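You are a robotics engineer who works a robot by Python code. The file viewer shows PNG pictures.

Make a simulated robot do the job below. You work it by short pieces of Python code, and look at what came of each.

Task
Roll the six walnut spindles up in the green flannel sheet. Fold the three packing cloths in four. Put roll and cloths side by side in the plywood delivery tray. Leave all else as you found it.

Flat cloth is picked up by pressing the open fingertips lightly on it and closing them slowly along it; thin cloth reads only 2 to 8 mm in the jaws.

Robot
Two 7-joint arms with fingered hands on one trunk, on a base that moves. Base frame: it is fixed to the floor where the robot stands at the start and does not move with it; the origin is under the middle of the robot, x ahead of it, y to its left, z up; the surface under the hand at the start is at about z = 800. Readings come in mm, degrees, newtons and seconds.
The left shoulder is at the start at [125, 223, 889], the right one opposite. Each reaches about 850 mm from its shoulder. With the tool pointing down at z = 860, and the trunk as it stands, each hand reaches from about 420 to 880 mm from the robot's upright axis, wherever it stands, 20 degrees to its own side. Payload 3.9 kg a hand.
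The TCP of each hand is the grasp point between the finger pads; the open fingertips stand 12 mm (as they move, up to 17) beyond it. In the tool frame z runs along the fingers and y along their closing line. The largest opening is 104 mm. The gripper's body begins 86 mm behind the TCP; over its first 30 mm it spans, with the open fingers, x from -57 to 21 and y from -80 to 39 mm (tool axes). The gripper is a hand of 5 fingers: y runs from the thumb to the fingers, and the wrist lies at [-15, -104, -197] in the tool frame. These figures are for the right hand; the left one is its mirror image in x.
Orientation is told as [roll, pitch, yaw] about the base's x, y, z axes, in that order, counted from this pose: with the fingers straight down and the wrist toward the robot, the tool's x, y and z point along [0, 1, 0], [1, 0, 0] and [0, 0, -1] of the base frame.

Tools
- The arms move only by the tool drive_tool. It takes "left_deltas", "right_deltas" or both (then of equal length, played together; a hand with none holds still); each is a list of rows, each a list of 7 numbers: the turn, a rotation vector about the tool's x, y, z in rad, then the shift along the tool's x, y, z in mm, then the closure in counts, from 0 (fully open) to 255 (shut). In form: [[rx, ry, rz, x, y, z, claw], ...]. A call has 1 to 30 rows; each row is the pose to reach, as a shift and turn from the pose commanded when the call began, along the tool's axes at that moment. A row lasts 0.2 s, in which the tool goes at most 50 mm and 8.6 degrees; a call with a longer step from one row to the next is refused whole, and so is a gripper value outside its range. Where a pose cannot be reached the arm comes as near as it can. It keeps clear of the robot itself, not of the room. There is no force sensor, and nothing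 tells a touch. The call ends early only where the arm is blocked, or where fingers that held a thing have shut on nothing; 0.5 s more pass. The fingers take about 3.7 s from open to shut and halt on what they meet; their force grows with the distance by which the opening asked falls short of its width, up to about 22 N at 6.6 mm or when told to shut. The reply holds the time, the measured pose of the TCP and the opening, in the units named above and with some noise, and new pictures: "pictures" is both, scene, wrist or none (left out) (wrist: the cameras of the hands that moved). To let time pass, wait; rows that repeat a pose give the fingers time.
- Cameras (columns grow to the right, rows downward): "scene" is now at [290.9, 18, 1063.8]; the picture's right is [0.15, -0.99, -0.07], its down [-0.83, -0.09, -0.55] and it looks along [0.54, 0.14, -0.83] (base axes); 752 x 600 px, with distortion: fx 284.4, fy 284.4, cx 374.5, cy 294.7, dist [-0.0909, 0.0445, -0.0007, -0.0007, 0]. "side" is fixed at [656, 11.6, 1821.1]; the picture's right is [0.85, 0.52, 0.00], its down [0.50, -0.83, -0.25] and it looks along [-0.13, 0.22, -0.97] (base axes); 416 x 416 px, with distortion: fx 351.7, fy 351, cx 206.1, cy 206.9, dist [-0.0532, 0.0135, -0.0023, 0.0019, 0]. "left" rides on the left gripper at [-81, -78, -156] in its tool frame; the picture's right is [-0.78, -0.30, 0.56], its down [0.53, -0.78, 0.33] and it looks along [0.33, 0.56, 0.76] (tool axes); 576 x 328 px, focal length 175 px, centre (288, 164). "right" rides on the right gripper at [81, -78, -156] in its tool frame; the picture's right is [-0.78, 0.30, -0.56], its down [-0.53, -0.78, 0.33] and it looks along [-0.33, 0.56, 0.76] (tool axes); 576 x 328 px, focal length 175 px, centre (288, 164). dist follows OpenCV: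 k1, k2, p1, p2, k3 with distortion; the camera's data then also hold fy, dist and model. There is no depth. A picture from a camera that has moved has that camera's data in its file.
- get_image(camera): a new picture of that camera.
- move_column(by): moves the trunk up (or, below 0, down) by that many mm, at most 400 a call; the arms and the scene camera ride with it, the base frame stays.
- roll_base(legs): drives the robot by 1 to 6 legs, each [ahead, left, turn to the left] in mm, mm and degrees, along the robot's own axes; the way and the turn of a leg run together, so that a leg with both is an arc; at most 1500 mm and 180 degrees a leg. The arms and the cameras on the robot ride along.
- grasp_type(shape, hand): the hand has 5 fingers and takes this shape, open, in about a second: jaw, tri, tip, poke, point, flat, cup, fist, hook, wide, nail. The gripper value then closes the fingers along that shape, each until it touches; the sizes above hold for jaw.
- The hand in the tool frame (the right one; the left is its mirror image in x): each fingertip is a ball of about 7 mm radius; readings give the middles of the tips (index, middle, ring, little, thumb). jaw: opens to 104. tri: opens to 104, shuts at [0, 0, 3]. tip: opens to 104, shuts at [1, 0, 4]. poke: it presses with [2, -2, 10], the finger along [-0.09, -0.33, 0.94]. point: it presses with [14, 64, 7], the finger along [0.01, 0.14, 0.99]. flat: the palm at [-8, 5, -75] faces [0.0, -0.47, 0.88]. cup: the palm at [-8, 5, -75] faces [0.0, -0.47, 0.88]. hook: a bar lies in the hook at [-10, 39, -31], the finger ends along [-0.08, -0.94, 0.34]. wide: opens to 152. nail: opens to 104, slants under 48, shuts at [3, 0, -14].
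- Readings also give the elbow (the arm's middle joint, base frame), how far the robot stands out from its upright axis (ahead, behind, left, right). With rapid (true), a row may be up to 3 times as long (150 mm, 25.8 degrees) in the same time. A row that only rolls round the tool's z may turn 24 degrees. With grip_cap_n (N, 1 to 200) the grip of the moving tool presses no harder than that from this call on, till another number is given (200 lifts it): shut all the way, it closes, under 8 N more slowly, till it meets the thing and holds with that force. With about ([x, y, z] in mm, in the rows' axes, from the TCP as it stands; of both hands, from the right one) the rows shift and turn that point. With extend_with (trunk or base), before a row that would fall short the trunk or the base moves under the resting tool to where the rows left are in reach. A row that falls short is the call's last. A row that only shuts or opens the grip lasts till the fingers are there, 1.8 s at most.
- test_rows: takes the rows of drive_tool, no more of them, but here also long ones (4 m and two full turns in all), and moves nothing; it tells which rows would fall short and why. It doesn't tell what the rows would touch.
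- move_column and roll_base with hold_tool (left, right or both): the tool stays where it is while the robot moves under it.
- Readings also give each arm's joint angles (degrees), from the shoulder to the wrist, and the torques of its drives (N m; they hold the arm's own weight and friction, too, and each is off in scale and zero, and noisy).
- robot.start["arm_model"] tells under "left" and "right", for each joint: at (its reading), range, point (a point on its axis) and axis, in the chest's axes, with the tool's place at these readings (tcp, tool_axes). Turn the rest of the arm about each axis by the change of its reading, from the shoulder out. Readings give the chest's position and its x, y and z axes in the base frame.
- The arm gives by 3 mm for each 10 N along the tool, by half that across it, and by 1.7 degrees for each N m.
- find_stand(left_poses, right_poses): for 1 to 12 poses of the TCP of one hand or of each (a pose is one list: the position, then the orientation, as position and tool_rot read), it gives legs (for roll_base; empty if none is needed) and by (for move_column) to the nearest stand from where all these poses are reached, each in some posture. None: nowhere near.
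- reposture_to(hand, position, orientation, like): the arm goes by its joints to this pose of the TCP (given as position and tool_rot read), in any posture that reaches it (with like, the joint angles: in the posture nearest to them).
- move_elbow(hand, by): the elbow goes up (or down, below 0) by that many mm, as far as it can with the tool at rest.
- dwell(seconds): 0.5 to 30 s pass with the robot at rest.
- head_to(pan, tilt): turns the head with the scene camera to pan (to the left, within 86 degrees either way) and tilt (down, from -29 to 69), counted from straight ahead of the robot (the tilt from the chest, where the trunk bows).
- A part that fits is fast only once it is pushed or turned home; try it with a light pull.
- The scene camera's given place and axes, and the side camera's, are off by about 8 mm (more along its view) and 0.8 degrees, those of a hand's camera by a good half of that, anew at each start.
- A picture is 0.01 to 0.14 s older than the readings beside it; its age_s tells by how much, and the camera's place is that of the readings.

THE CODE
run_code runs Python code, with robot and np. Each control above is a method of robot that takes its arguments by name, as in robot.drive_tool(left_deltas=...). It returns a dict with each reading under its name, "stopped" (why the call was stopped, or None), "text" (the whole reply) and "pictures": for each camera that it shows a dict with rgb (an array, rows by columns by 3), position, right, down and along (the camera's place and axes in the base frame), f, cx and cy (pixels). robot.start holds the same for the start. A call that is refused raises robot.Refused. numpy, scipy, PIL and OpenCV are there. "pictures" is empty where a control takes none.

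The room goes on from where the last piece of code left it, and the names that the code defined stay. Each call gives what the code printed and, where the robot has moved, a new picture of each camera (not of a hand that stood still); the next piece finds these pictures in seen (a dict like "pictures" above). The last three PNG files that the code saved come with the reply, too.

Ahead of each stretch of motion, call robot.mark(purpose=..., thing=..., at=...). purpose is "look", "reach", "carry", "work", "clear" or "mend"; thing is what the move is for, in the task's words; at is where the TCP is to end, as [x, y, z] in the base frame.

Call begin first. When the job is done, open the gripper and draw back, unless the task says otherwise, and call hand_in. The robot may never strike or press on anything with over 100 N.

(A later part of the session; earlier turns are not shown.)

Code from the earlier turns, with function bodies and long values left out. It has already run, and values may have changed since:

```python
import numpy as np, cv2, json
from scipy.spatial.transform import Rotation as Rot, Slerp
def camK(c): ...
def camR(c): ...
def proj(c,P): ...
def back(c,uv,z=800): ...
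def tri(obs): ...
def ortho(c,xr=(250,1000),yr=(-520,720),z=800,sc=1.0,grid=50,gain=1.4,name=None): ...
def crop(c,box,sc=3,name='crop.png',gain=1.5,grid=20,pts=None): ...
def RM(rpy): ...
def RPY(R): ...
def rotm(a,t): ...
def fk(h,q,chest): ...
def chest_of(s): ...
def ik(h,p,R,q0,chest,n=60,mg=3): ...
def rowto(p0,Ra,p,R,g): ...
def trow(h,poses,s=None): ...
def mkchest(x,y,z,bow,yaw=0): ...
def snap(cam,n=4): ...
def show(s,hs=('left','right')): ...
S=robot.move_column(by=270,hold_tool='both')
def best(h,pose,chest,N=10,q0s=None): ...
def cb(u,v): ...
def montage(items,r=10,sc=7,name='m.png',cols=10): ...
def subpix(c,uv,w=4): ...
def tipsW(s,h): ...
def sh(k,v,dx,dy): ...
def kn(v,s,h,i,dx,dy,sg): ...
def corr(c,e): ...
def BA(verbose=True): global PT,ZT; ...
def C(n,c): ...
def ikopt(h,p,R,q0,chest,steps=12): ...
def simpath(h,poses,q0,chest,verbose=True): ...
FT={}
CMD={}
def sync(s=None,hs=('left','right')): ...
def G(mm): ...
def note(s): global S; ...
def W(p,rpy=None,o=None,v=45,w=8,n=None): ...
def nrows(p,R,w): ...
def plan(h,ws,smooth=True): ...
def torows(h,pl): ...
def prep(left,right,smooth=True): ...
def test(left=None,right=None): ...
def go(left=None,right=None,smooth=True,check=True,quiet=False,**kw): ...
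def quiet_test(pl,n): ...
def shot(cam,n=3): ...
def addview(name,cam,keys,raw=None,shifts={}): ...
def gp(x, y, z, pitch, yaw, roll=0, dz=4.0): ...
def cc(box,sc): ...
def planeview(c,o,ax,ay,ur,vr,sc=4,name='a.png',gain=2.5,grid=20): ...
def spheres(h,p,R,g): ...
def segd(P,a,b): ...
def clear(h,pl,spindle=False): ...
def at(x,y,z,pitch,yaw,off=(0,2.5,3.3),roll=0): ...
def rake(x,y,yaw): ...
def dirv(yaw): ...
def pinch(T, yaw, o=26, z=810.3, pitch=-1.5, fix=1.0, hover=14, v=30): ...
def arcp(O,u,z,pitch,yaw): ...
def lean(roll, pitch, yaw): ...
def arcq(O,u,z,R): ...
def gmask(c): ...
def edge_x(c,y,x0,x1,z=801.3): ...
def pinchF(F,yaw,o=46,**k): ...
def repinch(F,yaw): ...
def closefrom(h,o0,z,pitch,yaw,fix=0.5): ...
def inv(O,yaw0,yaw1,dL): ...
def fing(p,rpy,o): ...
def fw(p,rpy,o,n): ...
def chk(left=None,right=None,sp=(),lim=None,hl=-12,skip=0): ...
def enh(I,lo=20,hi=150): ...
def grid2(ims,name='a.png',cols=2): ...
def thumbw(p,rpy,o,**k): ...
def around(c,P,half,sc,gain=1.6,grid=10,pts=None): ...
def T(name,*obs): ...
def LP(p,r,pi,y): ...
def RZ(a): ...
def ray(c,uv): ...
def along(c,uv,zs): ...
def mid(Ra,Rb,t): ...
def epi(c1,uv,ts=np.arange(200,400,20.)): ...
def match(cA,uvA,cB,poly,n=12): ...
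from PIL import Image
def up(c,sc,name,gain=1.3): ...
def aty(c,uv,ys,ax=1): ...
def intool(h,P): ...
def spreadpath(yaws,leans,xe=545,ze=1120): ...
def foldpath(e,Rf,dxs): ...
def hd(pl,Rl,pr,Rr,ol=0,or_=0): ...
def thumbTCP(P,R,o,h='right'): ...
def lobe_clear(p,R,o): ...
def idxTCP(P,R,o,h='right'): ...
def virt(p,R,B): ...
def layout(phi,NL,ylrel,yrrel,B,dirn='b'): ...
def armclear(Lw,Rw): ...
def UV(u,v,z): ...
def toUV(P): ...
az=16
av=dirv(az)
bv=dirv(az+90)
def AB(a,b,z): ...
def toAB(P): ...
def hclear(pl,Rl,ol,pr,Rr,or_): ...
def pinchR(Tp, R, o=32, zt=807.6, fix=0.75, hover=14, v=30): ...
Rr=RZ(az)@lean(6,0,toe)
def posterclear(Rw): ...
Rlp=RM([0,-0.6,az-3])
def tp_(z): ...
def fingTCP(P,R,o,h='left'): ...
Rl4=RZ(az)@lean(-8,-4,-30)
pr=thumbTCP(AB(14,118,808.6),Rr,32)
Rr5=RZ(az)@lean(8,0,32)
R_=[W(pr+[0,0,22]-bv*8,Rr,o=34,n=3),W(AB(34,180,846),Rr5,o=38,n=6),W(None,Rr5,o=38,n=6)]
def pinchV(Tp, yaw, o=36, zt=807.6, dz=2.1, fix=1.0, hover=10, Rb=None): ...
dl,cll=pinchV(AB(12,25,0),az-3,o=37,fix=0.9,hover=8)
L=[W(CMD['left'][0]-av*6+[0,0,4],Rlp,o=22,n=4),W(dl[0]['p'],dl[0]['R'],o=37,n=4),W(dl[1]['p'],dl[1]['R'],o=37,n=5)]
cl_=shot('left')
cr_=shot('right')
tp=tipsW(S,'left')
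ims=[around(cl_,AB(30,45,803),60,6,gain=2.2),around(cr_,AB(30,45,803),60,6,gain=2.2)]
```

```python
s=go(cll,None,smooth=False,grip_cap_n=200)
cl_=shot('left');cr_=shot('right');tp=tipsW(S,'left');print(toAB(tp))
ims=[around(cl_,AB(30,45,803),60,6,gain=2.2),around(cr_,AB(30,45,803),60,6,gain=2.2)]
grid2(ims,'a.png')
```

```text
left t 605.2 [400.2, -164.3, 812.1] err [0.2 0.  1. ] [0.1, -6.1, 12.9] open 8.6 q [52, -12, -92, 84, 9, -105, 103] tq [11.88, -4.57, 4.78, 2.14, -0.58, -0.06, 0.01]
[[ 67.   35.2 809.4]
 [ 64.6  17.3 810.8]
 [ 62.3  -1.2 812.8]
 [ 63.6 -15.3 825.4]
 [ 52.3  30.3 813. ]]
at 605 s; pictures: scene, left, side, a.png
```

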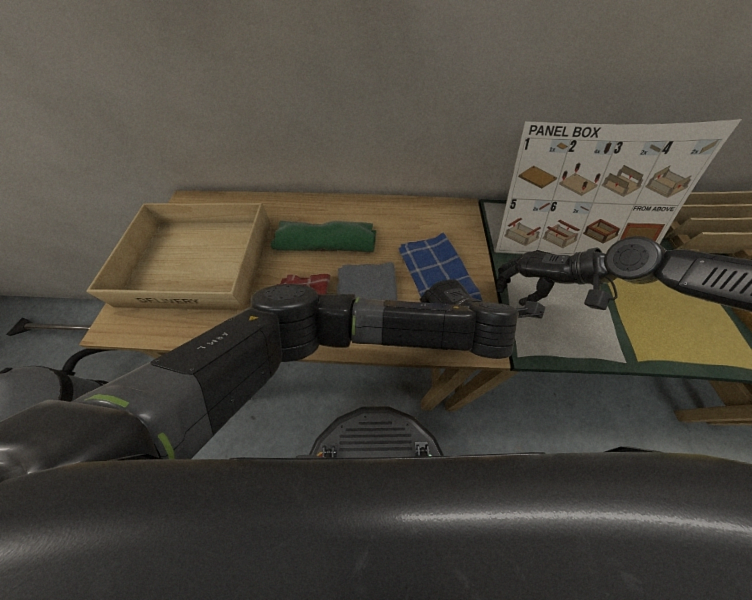

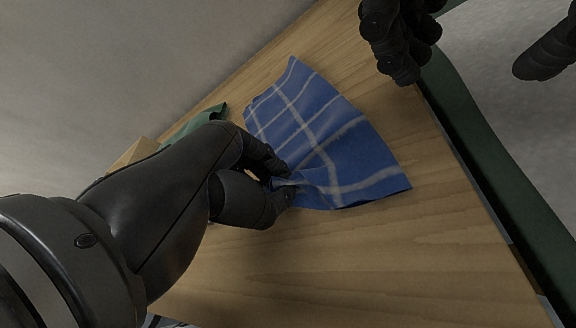

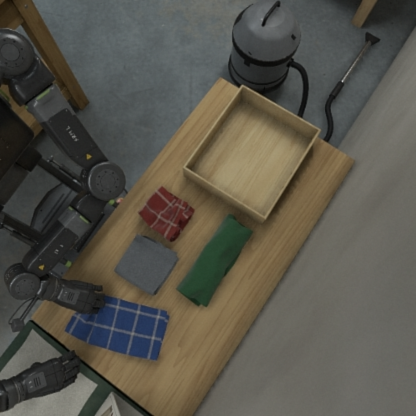

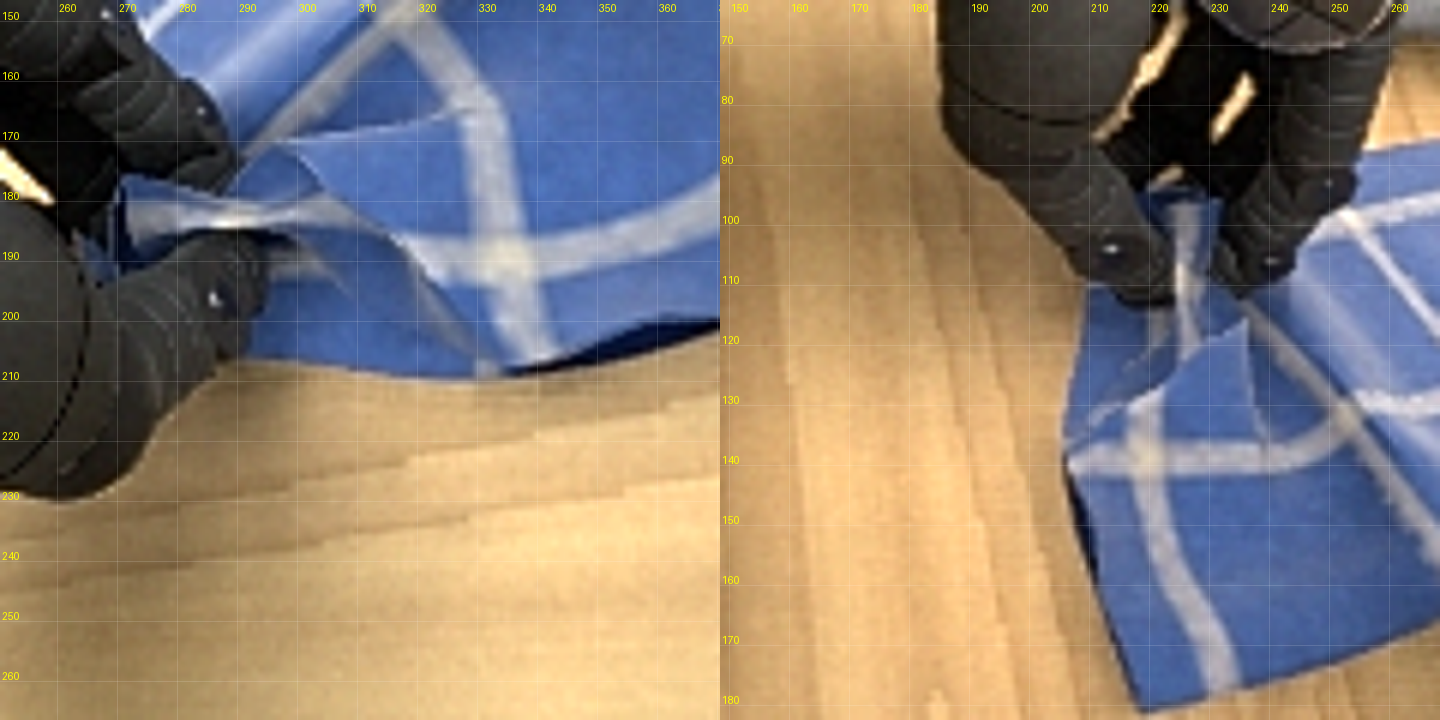

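```python
cd=shot('side')
print(toAB(back(cr_,np.array([[218,181],[234,177],[270,165],[205,139]]),803)),toAB(back(cl_,np.array([[412,188]]),803)))
def pinchS(Tp,Rb,h='right',o=36,zt=807.8,load=0.6,fix=1.0,hover=10,pmax=7):
    # as pinchV for a leaning hand: pitch solved so that the thumb stands `load` under the lowest finger
    d=Rb[:,0].copy();d[2]=0;d/=np.linalg.norm(d);sg=1 if h=='right' else -1
    def pose(oi):
        best=None
        for pt in np.arange(3,-pmax-.01,-0.1):
            R=Rb@RM([0,pt,0]);f=(R@np.array([[6*sg,oi/2+7.5,3.9],[-11*sg,oi/2+7.5,4.1],[-28*sg,oi/2+7.5,0.4]]).T)[2].min();t=(R@np.array([0,-oi/2-7.5,2.8]))[2]
            if t<=f-load:break
        return thumbTCP(np.array([Tp[0],Tp[1],zt])+d*(o-oi)*fix,R,oi),R
    p0,R0=pose(o);down=[W(p0+[0,0,hover],R0,o=o,v=30),W(p0,R0,o=o,v=7)]
    n=int(np.ceil(o/5.0));cl=[]
    for i in range(1,n+1):
        oi=o*(1-i/n);p,R=pose(oi);cl.append(W(p,R,o=oi,n=1))
    cl.append(W(p+d*1.5*(2*fix-1),R,o=0,n=2))
    return down,cl
Rbr=RZ(az)@Rot.from_euler('x',4,degrees=True).as_matrix()@RZ(12)
dr,clr=pinchS(AB(12,118,0),Rbr,o=38,zt=808.2,fix=0.9,hover=14)
Rl6=RZ(az)@lean(-28,-4,-16)
L=[W(AB(56,26,826),Rl6,o=0,n=8),W(None,Rl6,o=0,n=3)]
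R_=[W(AB(36,160,844),mid(Rr5,dr[0]['R'],0.4),o=38,n=5),W(dr[0]['p'],dr[0]['R'],o=38,n=6)]
print(RPY(dr[0]['R']),toAB([dr[1]['p'],clr[-1]['p']]))
print(chk(L+[W(None,Rl6,o=0,n=3)],R_+[dr[1]]+clr));print(armclear(L,R_))
```

```text
[[-8.000e-01  1.209e+02  8.030e+02]
 [ 1.820e+01  1.250e+02  8.030e+02]
 [ 7.310e+01  1.324e+02  8.030e+02]
 [ 1.350e+01  6.470e+01  8.030e+02]] [[  2.  121.4 803. ]]
[ 3.91756842 -2.92610058 27.82815532] [[ 37.8 112.8 812.2]
 [ 53.6 109.4 811.9]]
left {'tray': (347.8, 8), 'wall': (367.6, 1), 'table': (0.5, 1)}
right {'tray': (508.3, 23), 'wall': (300.2, 1), 'table': (0.2, 13)}
hands -4 
23 rows: every row is in reach
True
([100, 104, 109, 115, 121, 122, 123, 125, 112, 99, 86], {'left': [32, 6, -77, 104, -15, -75, 95], 'right': [38, 72, -67, 122, 43, -37, 35]})
at 605 s; pictures: scene, side
```

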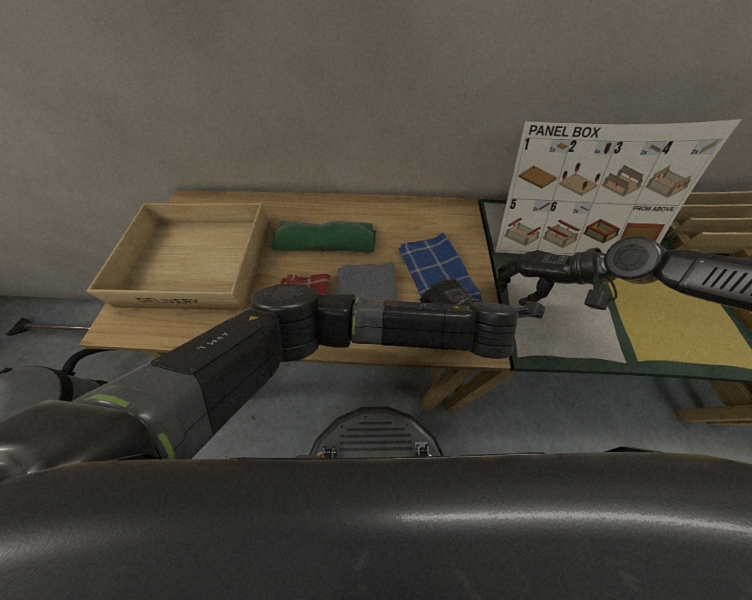

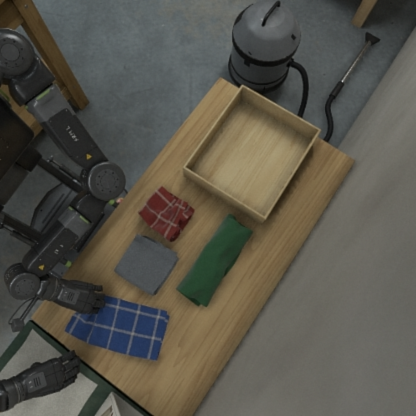

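```python
Rbr=RZ(az)@Rot.from_euler('x',4,degrees=True).as_matrix()@RZ(14)
dr,clr=pinchS(AB(12,114,0),Rbr,o=38,zt=808.2,fix=0.9,hover=16)
Rl6=RZ(az)@lean(-31,-4,-18)
L=[W(AB(56,24,827),Rl6,o=0,n=8),W(None,Rl6,o=0,n=3)]
R_=[W(AB(36,160,844),mid(Rr5,dr[0]['R'],0.4),o=38,n=5),W(dr[0]['p'],dr[0]['R'],o=38,n=6)]
ok=chk(L+[W(None,Rl6,o=0,n=3)],R_+[dr[1]]+clr,lim=dict(table=-2.6));print(ok)
robot.mark(purpose='reach',thing='blue packing cloth: the crease corner of the near end',at=dr[1]['p'].tolist())
if ok:
    s=go(L,R_)
    cl_=shot('left');cr_=shot('right');tp=tipsW(S,'right');print(toAB(tp))
    pts=[AB(12,114,803),AB(0,121,803)]
    ims=[around(cl_,AB(30,75,803),70,5,gain=2.2,pts=pts),around(cr_,AB(30,75,803),70,5,gain=2.2,pts=pts)]
    grid2(ims,'a.png')
```

```text
left {'tray': (335.5, 8), 'wall': (367.9, 1), 'table': (0.5, 1)}
right {'tray': (502.5, 24), 'wall': (300.2, 1), 'table': (0.2, 14)}
hands 10 
24 rows: every row is in reach
True
left t 608.2 [401.7, -160.2, 827.8] err [0.3 0.4 0.8] [-30.2, -12.5, 2.3] open 5.0 q [50, 9, -96, 106, -9, -75, 116] tq [12.23, -3.54, 5.61, 3.08, -1.03, 0.22, 0.01]
right t 608.2 [407.2, -245.4, 828.6] err [0.3 0.9 0.4] [4.1, -2.6, 29.8] open 38.5 q [77, 73, -111, 122, 37, -29, 49] tq [12.64, 1.74, 5.55, 2.32, -0.27, 0.79, -0.14]
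[[ 61.7  95.  826. ]
 [ 66.1 111.3 824.6]
 [ 69.9 128.1 826.7]
 [ 75.  142.3 838.7]
 [ 13.6 113.4 825.1]]
at 608 s; pictures: scene, right, left, side, a.png
```

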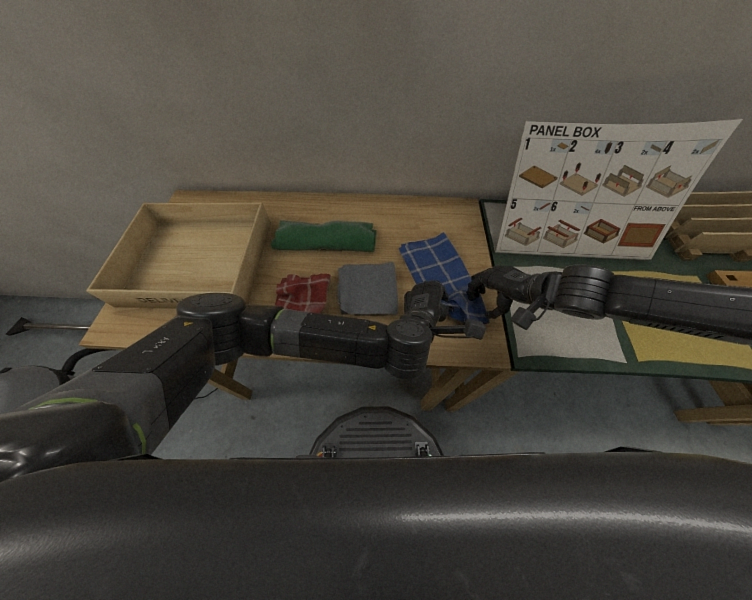

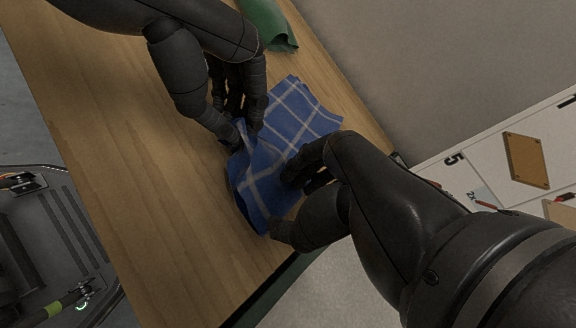

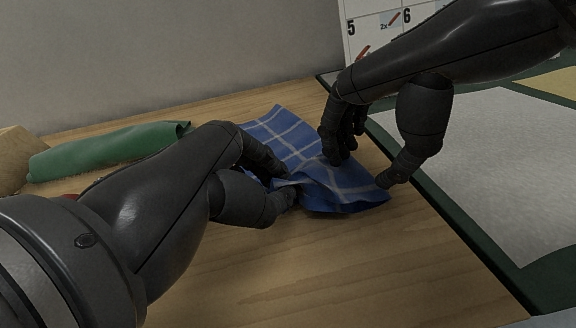

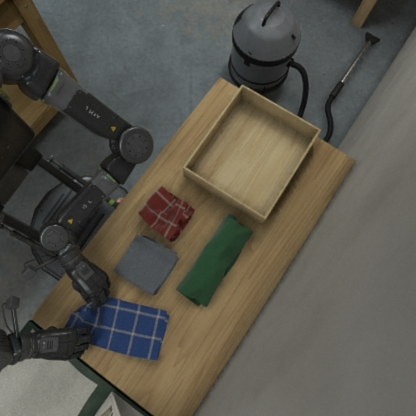

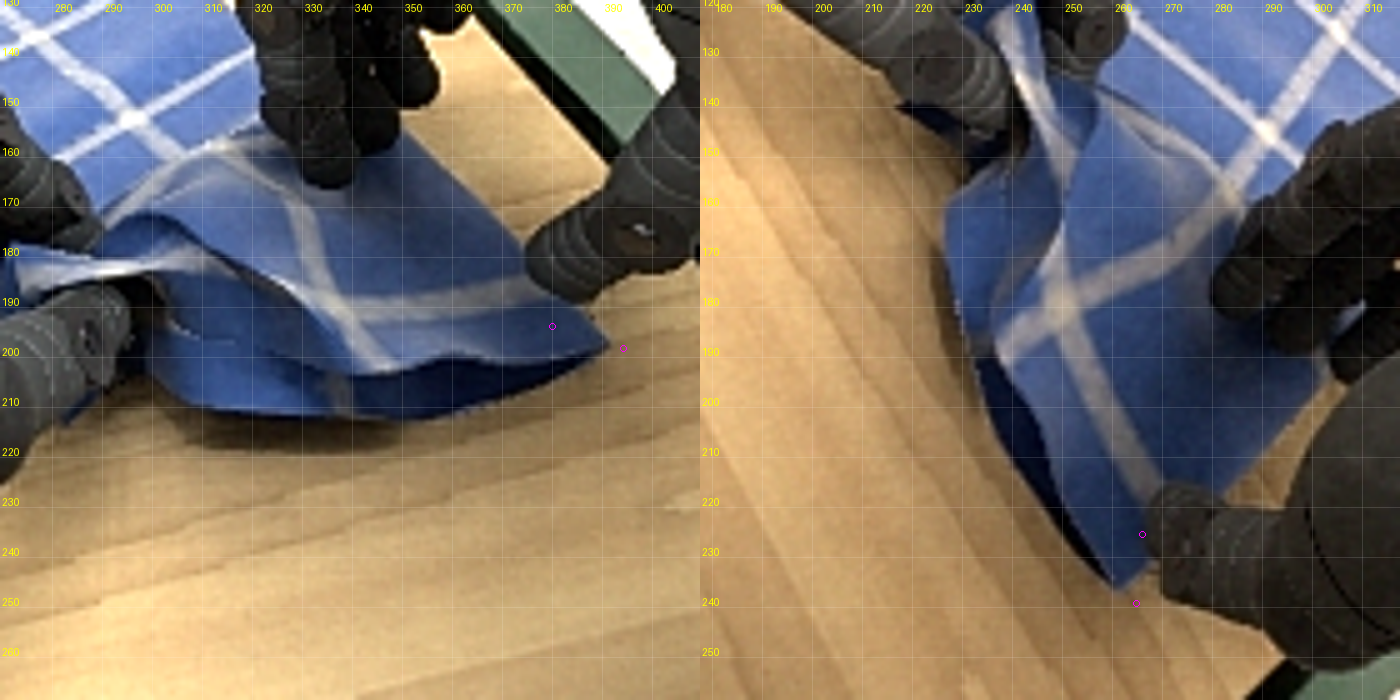

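```python
dr,clr=pinchS(AB(9,109,0),Rbr,o=39,zt=808.0,fix=0.9,hover=8)
ok=chk(None,dr+clr,lim=dict(table=-2.6));print(ok)
if ok:
    s=go(None,dr)
    s=go(None,clr,smooth=False,grip_cap_n=200)
    cl_=shot('left');cr_=shot('right');tp=tipsW(S,'right');print(toAB(tp))
    ims=[around(cl_,AB(40,75,803),70,5,gain=2.2),around(cr_,AB(40,75,803),70,5,gain=2.2)]
    grid2(ims,'a.png')
```

```text
right {'tray': (498.2, 6), 'wall': (325.0, 1), 'table': (0.0, 3)}
hands 5 
13 rows: every row is in reach
True
right t 609.1 [403.3, -241.2, 814.2] err [0.2 0.9 2.2] [4.1, -2.7, 29.9] open 40.3 q [73, 71, -110, 121, 32, -28, 52] tq [10.23, 1.33, 4.02, 1.71, -0.21, 0.48, -0.18]
right t 611.5 [416.8, -233.2, 813.0] err [-0.6  0.7  1.3] [3.8, -7.9, 29.7] open 9.2 q [67, 71, -105, 120, 21, -26, 60] tq [11.29, 2.44, 4.76, 2.19, -0.39, 0.43, -0.08]
[[ 62.   88.  811.3]
 [ 63.  105.6 810.8]
 [ 64.6 122.9 811.2]
 [ 69.3 138.1 823.5]
 [ 51.4  96.1 815.3]]
at 612 s; pictures: scene, right, side, a.png
```

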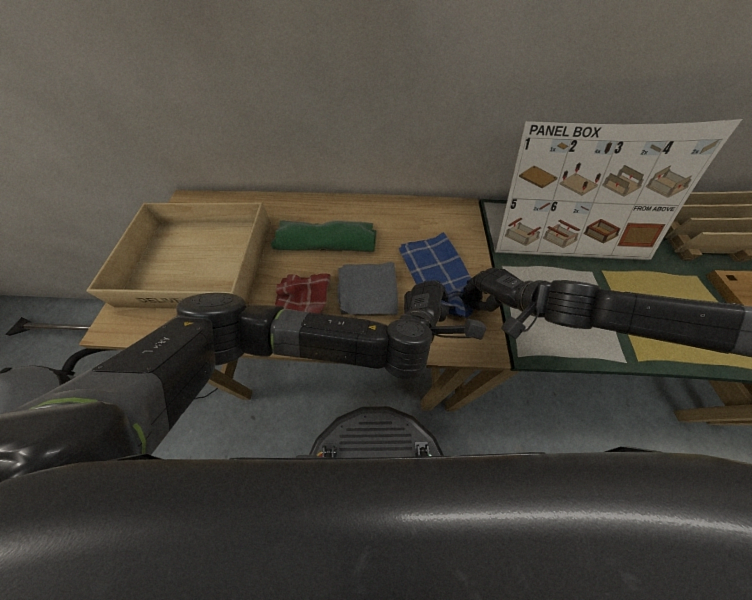

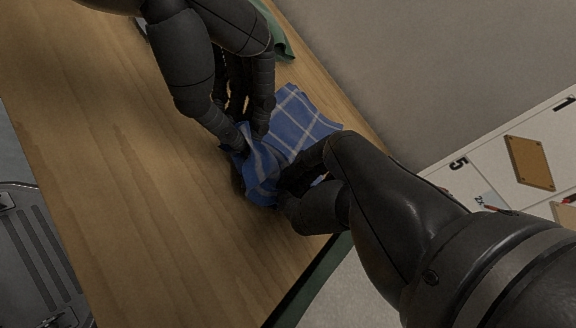

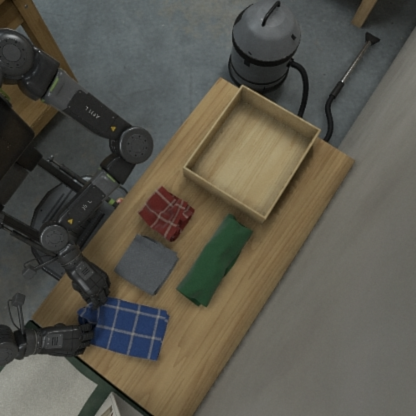

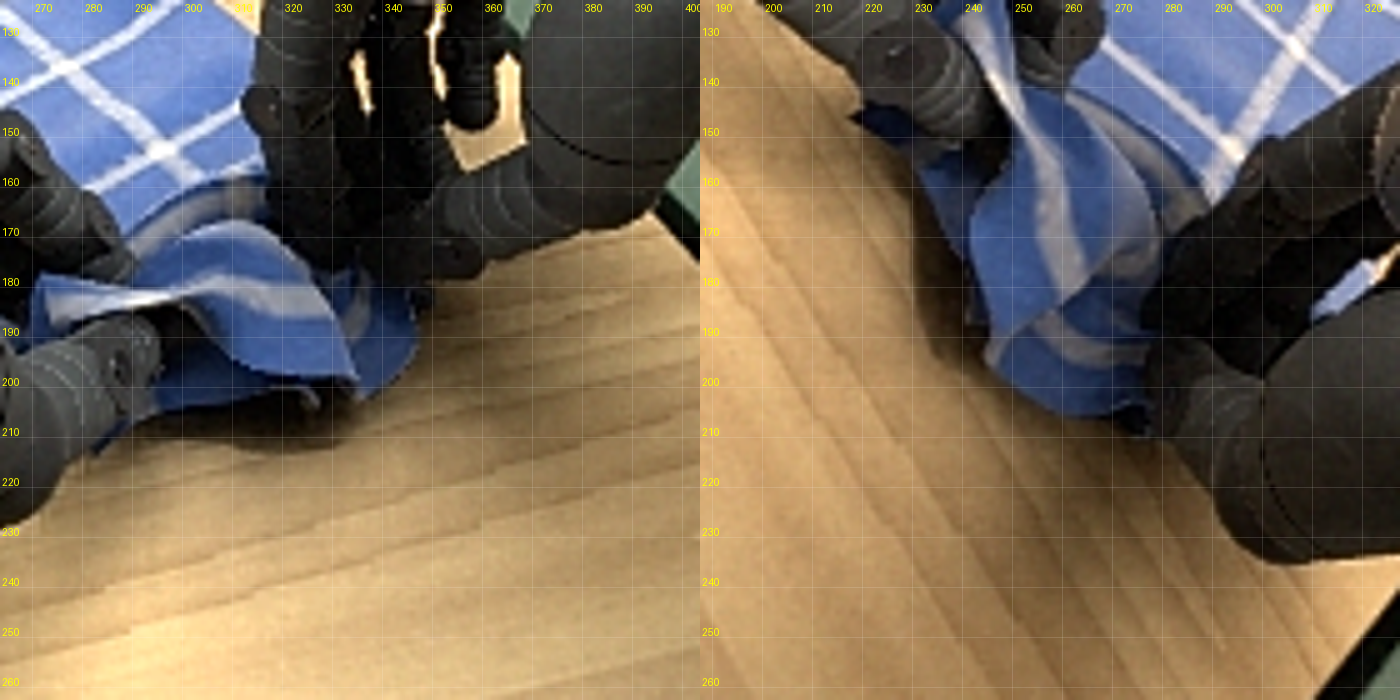

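```python
Rl1=RZ(az)@lean(-21,-2,-8);Rr1=RZ(az)@lean(21,-2,8)
Rr_=CMD['right'][1]
fl=[W(AB(66,23,838),mid(Rl6,Rl1,0.15),o=0,n=3),W(AB(138,23,892),Rl1,o=0,n=8)]
fr=[W(AB(66,104,834),mid(Rr_,Rr1,0.3),o=0,n=3),W(AB(138,108,892),Rr1,o=0,n=8)]
fl2=[W(AB(216,23,828),Rl1,o=0,n=9)];fr2=[W(AB(216,108,828),Rr1,o=0,n=9)]
ok=chk(fl+fl2,fr+fr2);print(posterclear(fr+fr2))
robot.mark(purpose='work',thing='blue packing cloth: second fold',at=AB(216,108,828).tolist())
if ok:
    s=go(fl,fr)
    cl_=shot('left');cr_=shot('right');cs=shot('scene');cd=shot('side')
    grid2([Image.fromarray(np.clip(c['rgb']*1.8,0,255).astype(np.uint8)).resize((1152,656),Image.LANCZOS) for c in (cl_,cr_)],'b.png',cols=1)
    ims=[ortho(c,xr=(300,720),yr=(-380,20),z=803,sc=1.8,gain=1.7) for c in (cs,cd)]
    grid2(ims,'a.png')
```

```text
left {'tray': (308.6, 20), 'wall': (216.7, 20), 'table': (9.2, 1)}
right {'tray': (464.7, 20), 'wall': (160.3, 20), 'table': (3.7, 1)}
hands 4 
20 rows: every row is in reach
[127, 124, 122, 118, 114, 110, 107, 103, 100, 97, 94, 89, 82, 76, 72, 68, 62, 58, 55, 51]
left t 614.4 [480.9, -136.2, 891.9] err [ 0.9  0.9 -0.1] [-21.0, -4.8, 9.1] open 5.0 q [61, 6, -84, 100, 16, -85, 105] tq [14.98, -3.02, 6.16, 2.6, -1.0, 0.22, 0.08]
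right t 614.4 [504.3, -218.1, 891.5] err [ 0.9  0.7 -0.5] [20.9, -4.8, 22.7] open 5.2 q [95, 62, -120, 105, 89, -18, 23] tq [17.45, -0.51, 6.48, 0.5, -0.16, 1.27, -0.05]
at 614 s; pictures: scene, right, left, side, b.png, a.png
```

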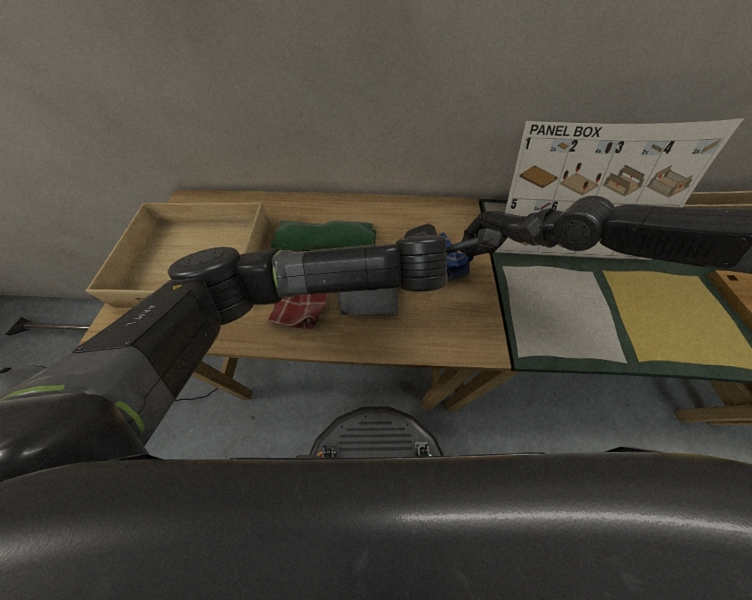

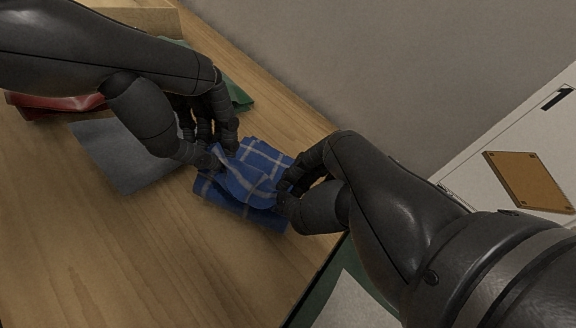

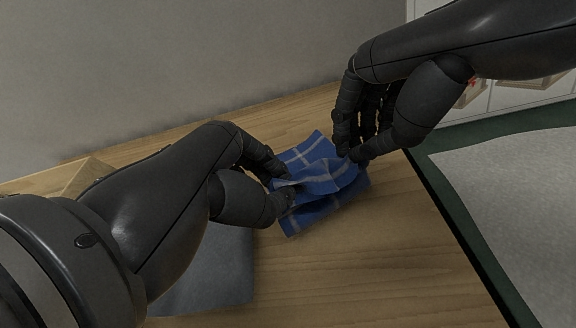

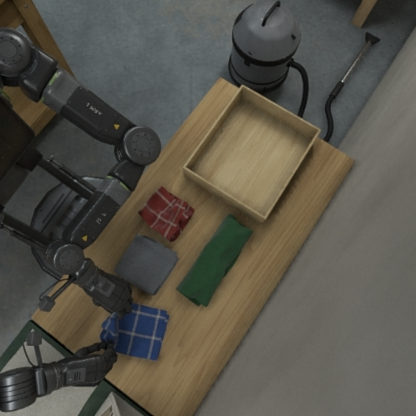

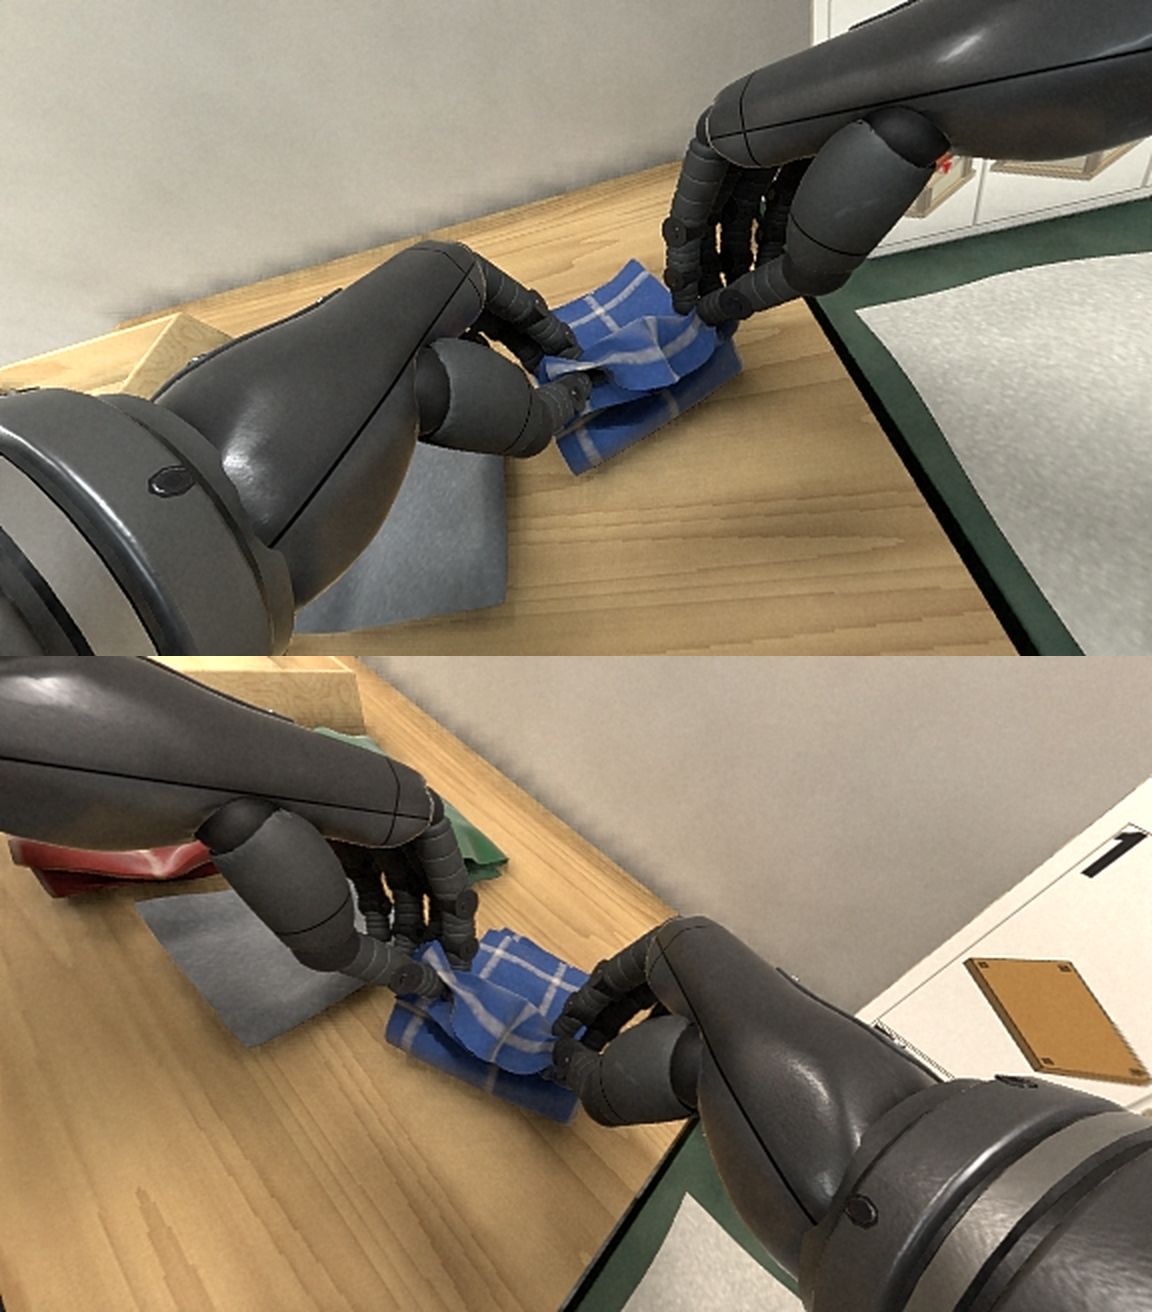

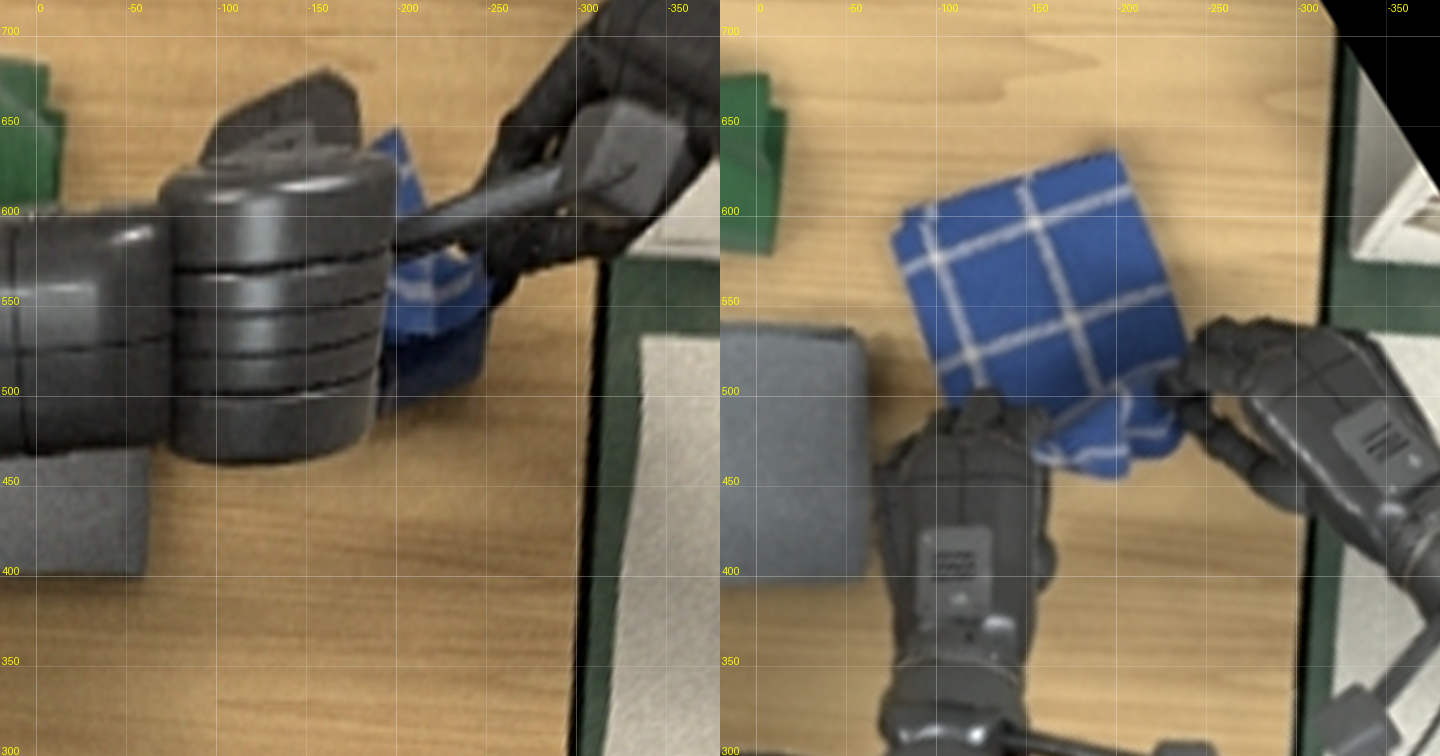

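```python
fl2=[W(AB(213,20,829),Rl1,o=0,n=10)];fr2=[W(AB(214,112,829),Rr1,o=0,n=10)]
s=go(fl2,fr2)
cl_=shot('left');cr_=shot('right');cs=shot('scene');cd=shot('side')
ims=[around(cl_,AB(200,70,815),80,4.5,gain=2.0),around(cr_,AB(200,70,815),80,4.5,gain=2.0)]+[ortho(c,xr=(400,720),yr=(-330,-10),z=806,sc=2.25,gain=1.7) for c in (cs,cd)]
grid2(ims,'a.png')
```

```text
left t 617.0 [551.6, -113.0, 829.0] err [0.3 0.5 0. ] [-21.0, -4.8, 9.0] open 5.0 q [59, 8, -84, 84, 15, -67, 101] tq [15.94, -2.12, 6.02, 2.67, -0.91, 0.26, 0.07]
right t 617.0 [578.3, -201.0, 829.4] err [0.7 0.7 0.4] [20.9, -4.8, 22.7] open 5.2 q [79, 49, -108, 82, 108, -18, 1] tq [23.0, 1.59, 5.82, 0.63, -0.11, 1.14, 0.0]
at 617 s; pictures: scene, right, left, side, a.png
```

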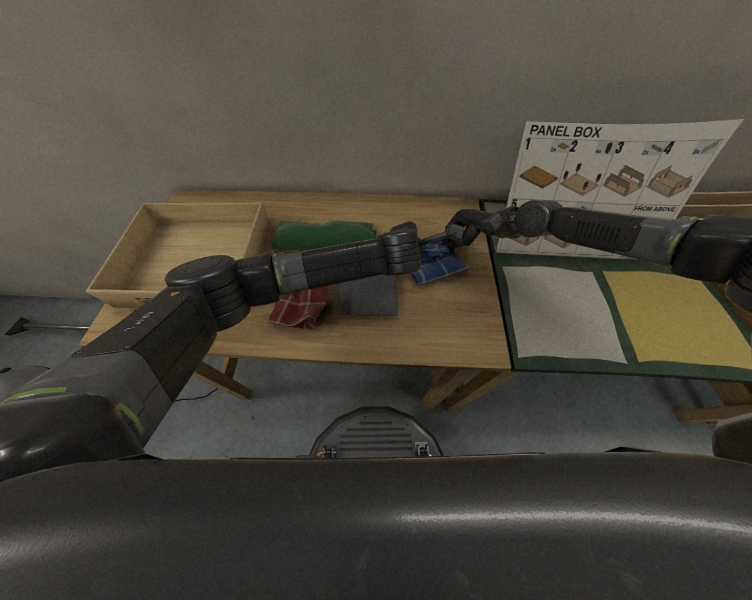

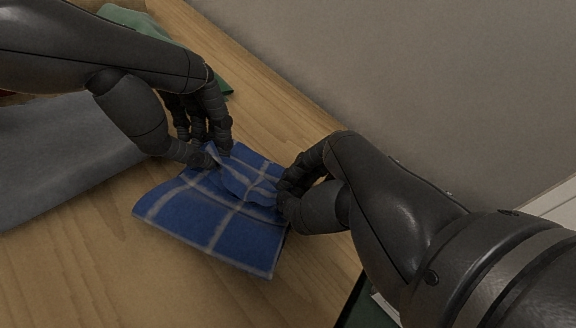

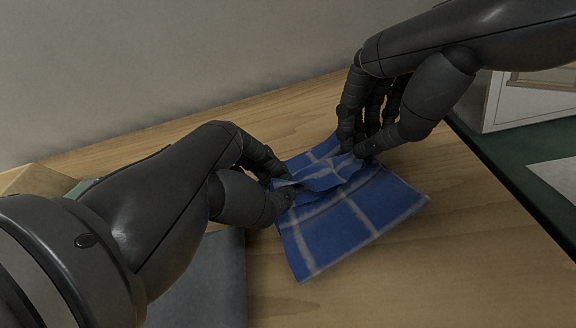

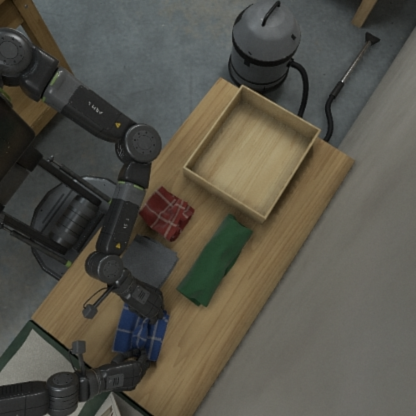

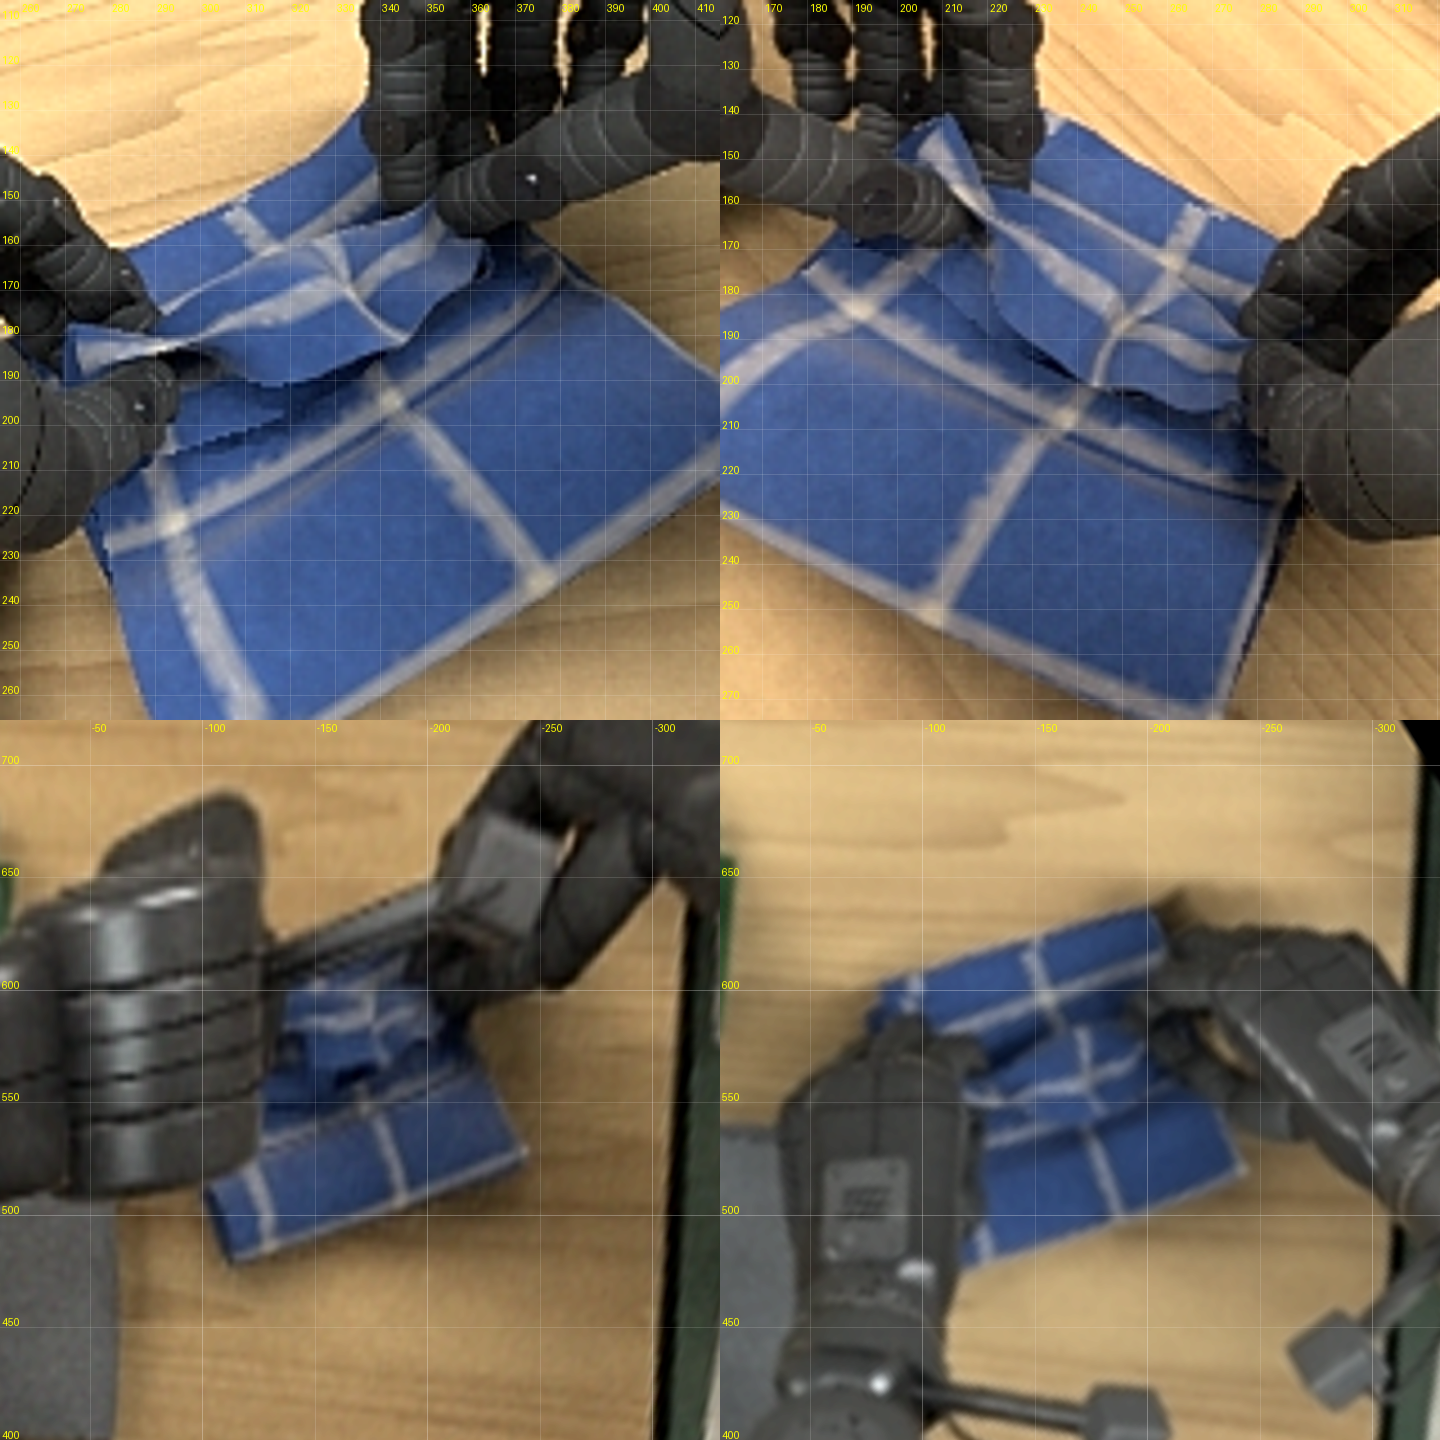

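```python
print(toAB(tipsW(S,'left')),toAB(tipsW(S,'right')))
Rl7=RZ(az)@lean(-19,-22,-15);Rr7=RZ(az)@lean(19,-22,15)
Rlm=mid(Rl1,Rl7,0.3);Rrm=mid(Rr1,Rr7,0.3)
L=[W(thumbTCP(AB(203,20,824),Rlm,22),Rlm,o=22,n=3),W(thumbTCP(AB(186,24,819),Rl7,48),Rl7,o=48,n=5)]
R_=[W(thumbTCP(AB(203,113,824),Rrm,22),Rrm,o=22,n=3),W(thumbTCP(AB(186,110,819),Rr7,48),Rr7,o=48,n=5)]
L2=[W(thumbTCP(AB(200,23,816.5),Rl7,48),Rl7,o=48,n=2),W(thumbTCP(AB(275,14,816.5),Rl7,48),Rl7,o=48,n=8)]
R2=[W(thumbTCP(AB(200,111,816.5),Rr7,48),Rr7,o=48,n=2),W(thumbTCP(AB(275,116,816.5),Rr7,48),Rr7,o=48,n=8)]
ok=chk(L+L2,R_+R2);print(posterclear(R_+R2))
# clearance from the roll's right end
pl,n=prep(L+L2,None);RP=np.array([[x,-13,z_] for x in range(583,690,10) for z_ in (810,825,838)])
print([round((np.linalg.norm(spheres('left',*r)[0][:,None]-RP[None],axis=2).min(1)-spheres('left',*r)[1]).min()) for r in pl['left']])
```

```text
[[227.   26.9 826.9]
 [223.2  11.  823.2]
 [222.4  -5.2 819.8]
 [225.8 -22.8 824.9]
 [211.9  21.9 829.7]] [[226.8 102.3 829.2]
 [224.5 119.5 823.4]
 [223.8 136.9 819.5]
 [226.1 154.  826.7]
 [214.8 110.2 830.5]]
left {'tray': (274.6, 18), 'wall': (135.3, 18), 'table': (8.6, 18)}
right {'tray': (435.9, 18), 'wall': (77.9, 18), 'table': (8.6, 18)}
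hands 11 
18 rows: every row is in reach
[48, 48, 48, 50, 51, 52, 53, 55, 53, 51, 46, 43, 40, 35, 32, 29, 28, 28]
[35, 35, 35, 37, 40, 42, 45, 48, 44, 42, 38, 35, 31, 28, 24, 21, 18, 15]
at 617 s; pictures: scene, side
```

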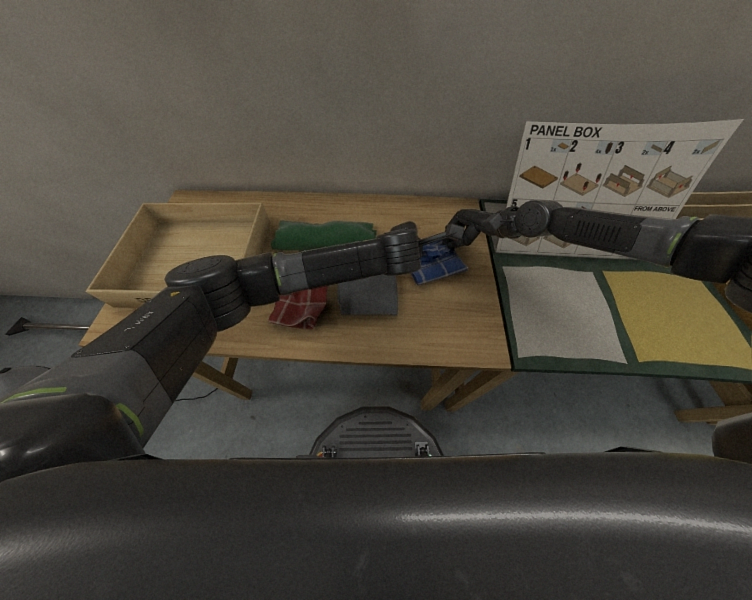

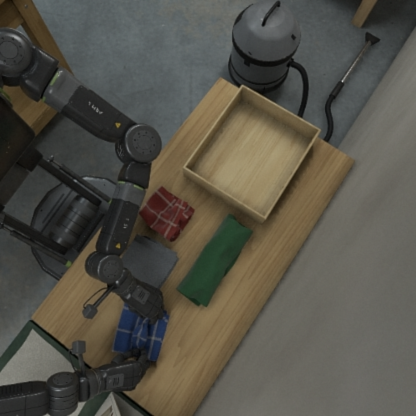

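```python
robot.mark(purpose='work',thing='blue packing cloth: lay the hem of the second fold',at=R2[-1]['p'].tolist())
s=go(L,R_)
cl_=shot('left');cr_=shot('right');cs=shot('scene');cd=shot('side')
tl=tipsW(S,'left')[4];tr=tipsW(S,'right')[4];print(toAB([tl,tr]))
ims=[around(cl_,AB(205,70,815),65,5.5,gain=2.0),around(cr_,AB(205,70,815),65,5.5,gain=2.0)]+[ortho(c,xr=(400,720),yr=(-330,-10),z=810,sc=2.25,gain=1.7) for c in (cs,cd)]
grid2(ims,'a.png')
```

```text
left t 619.0 [553.6, -118.6, 834.8] err [ 0.4  0.9 -0.1] [-20.5, -25.6, 9.2] open 46.6 q [56, 6, -92, 86, -12, -72, 111] tq [14.87, -2.99, 5.9, 2.26, -1.1, 0.15, 0.05]
right t 619.0 [576.0, -197.8, 834.4] err [ 0.3  0.  -0.5] [20.4, -25.5, 22.9] open 46.1 q [50, 54, -75, 88, 115, -7, -30] tq [19.01, 4.17, 6.22, 2.74, 0.04, 0.82, -0.09]
[[186.4  23.3 818.5]
 [187.1 111.9 818.7]]
at 619 s; pictures: scene, right, left, side, a.png
```

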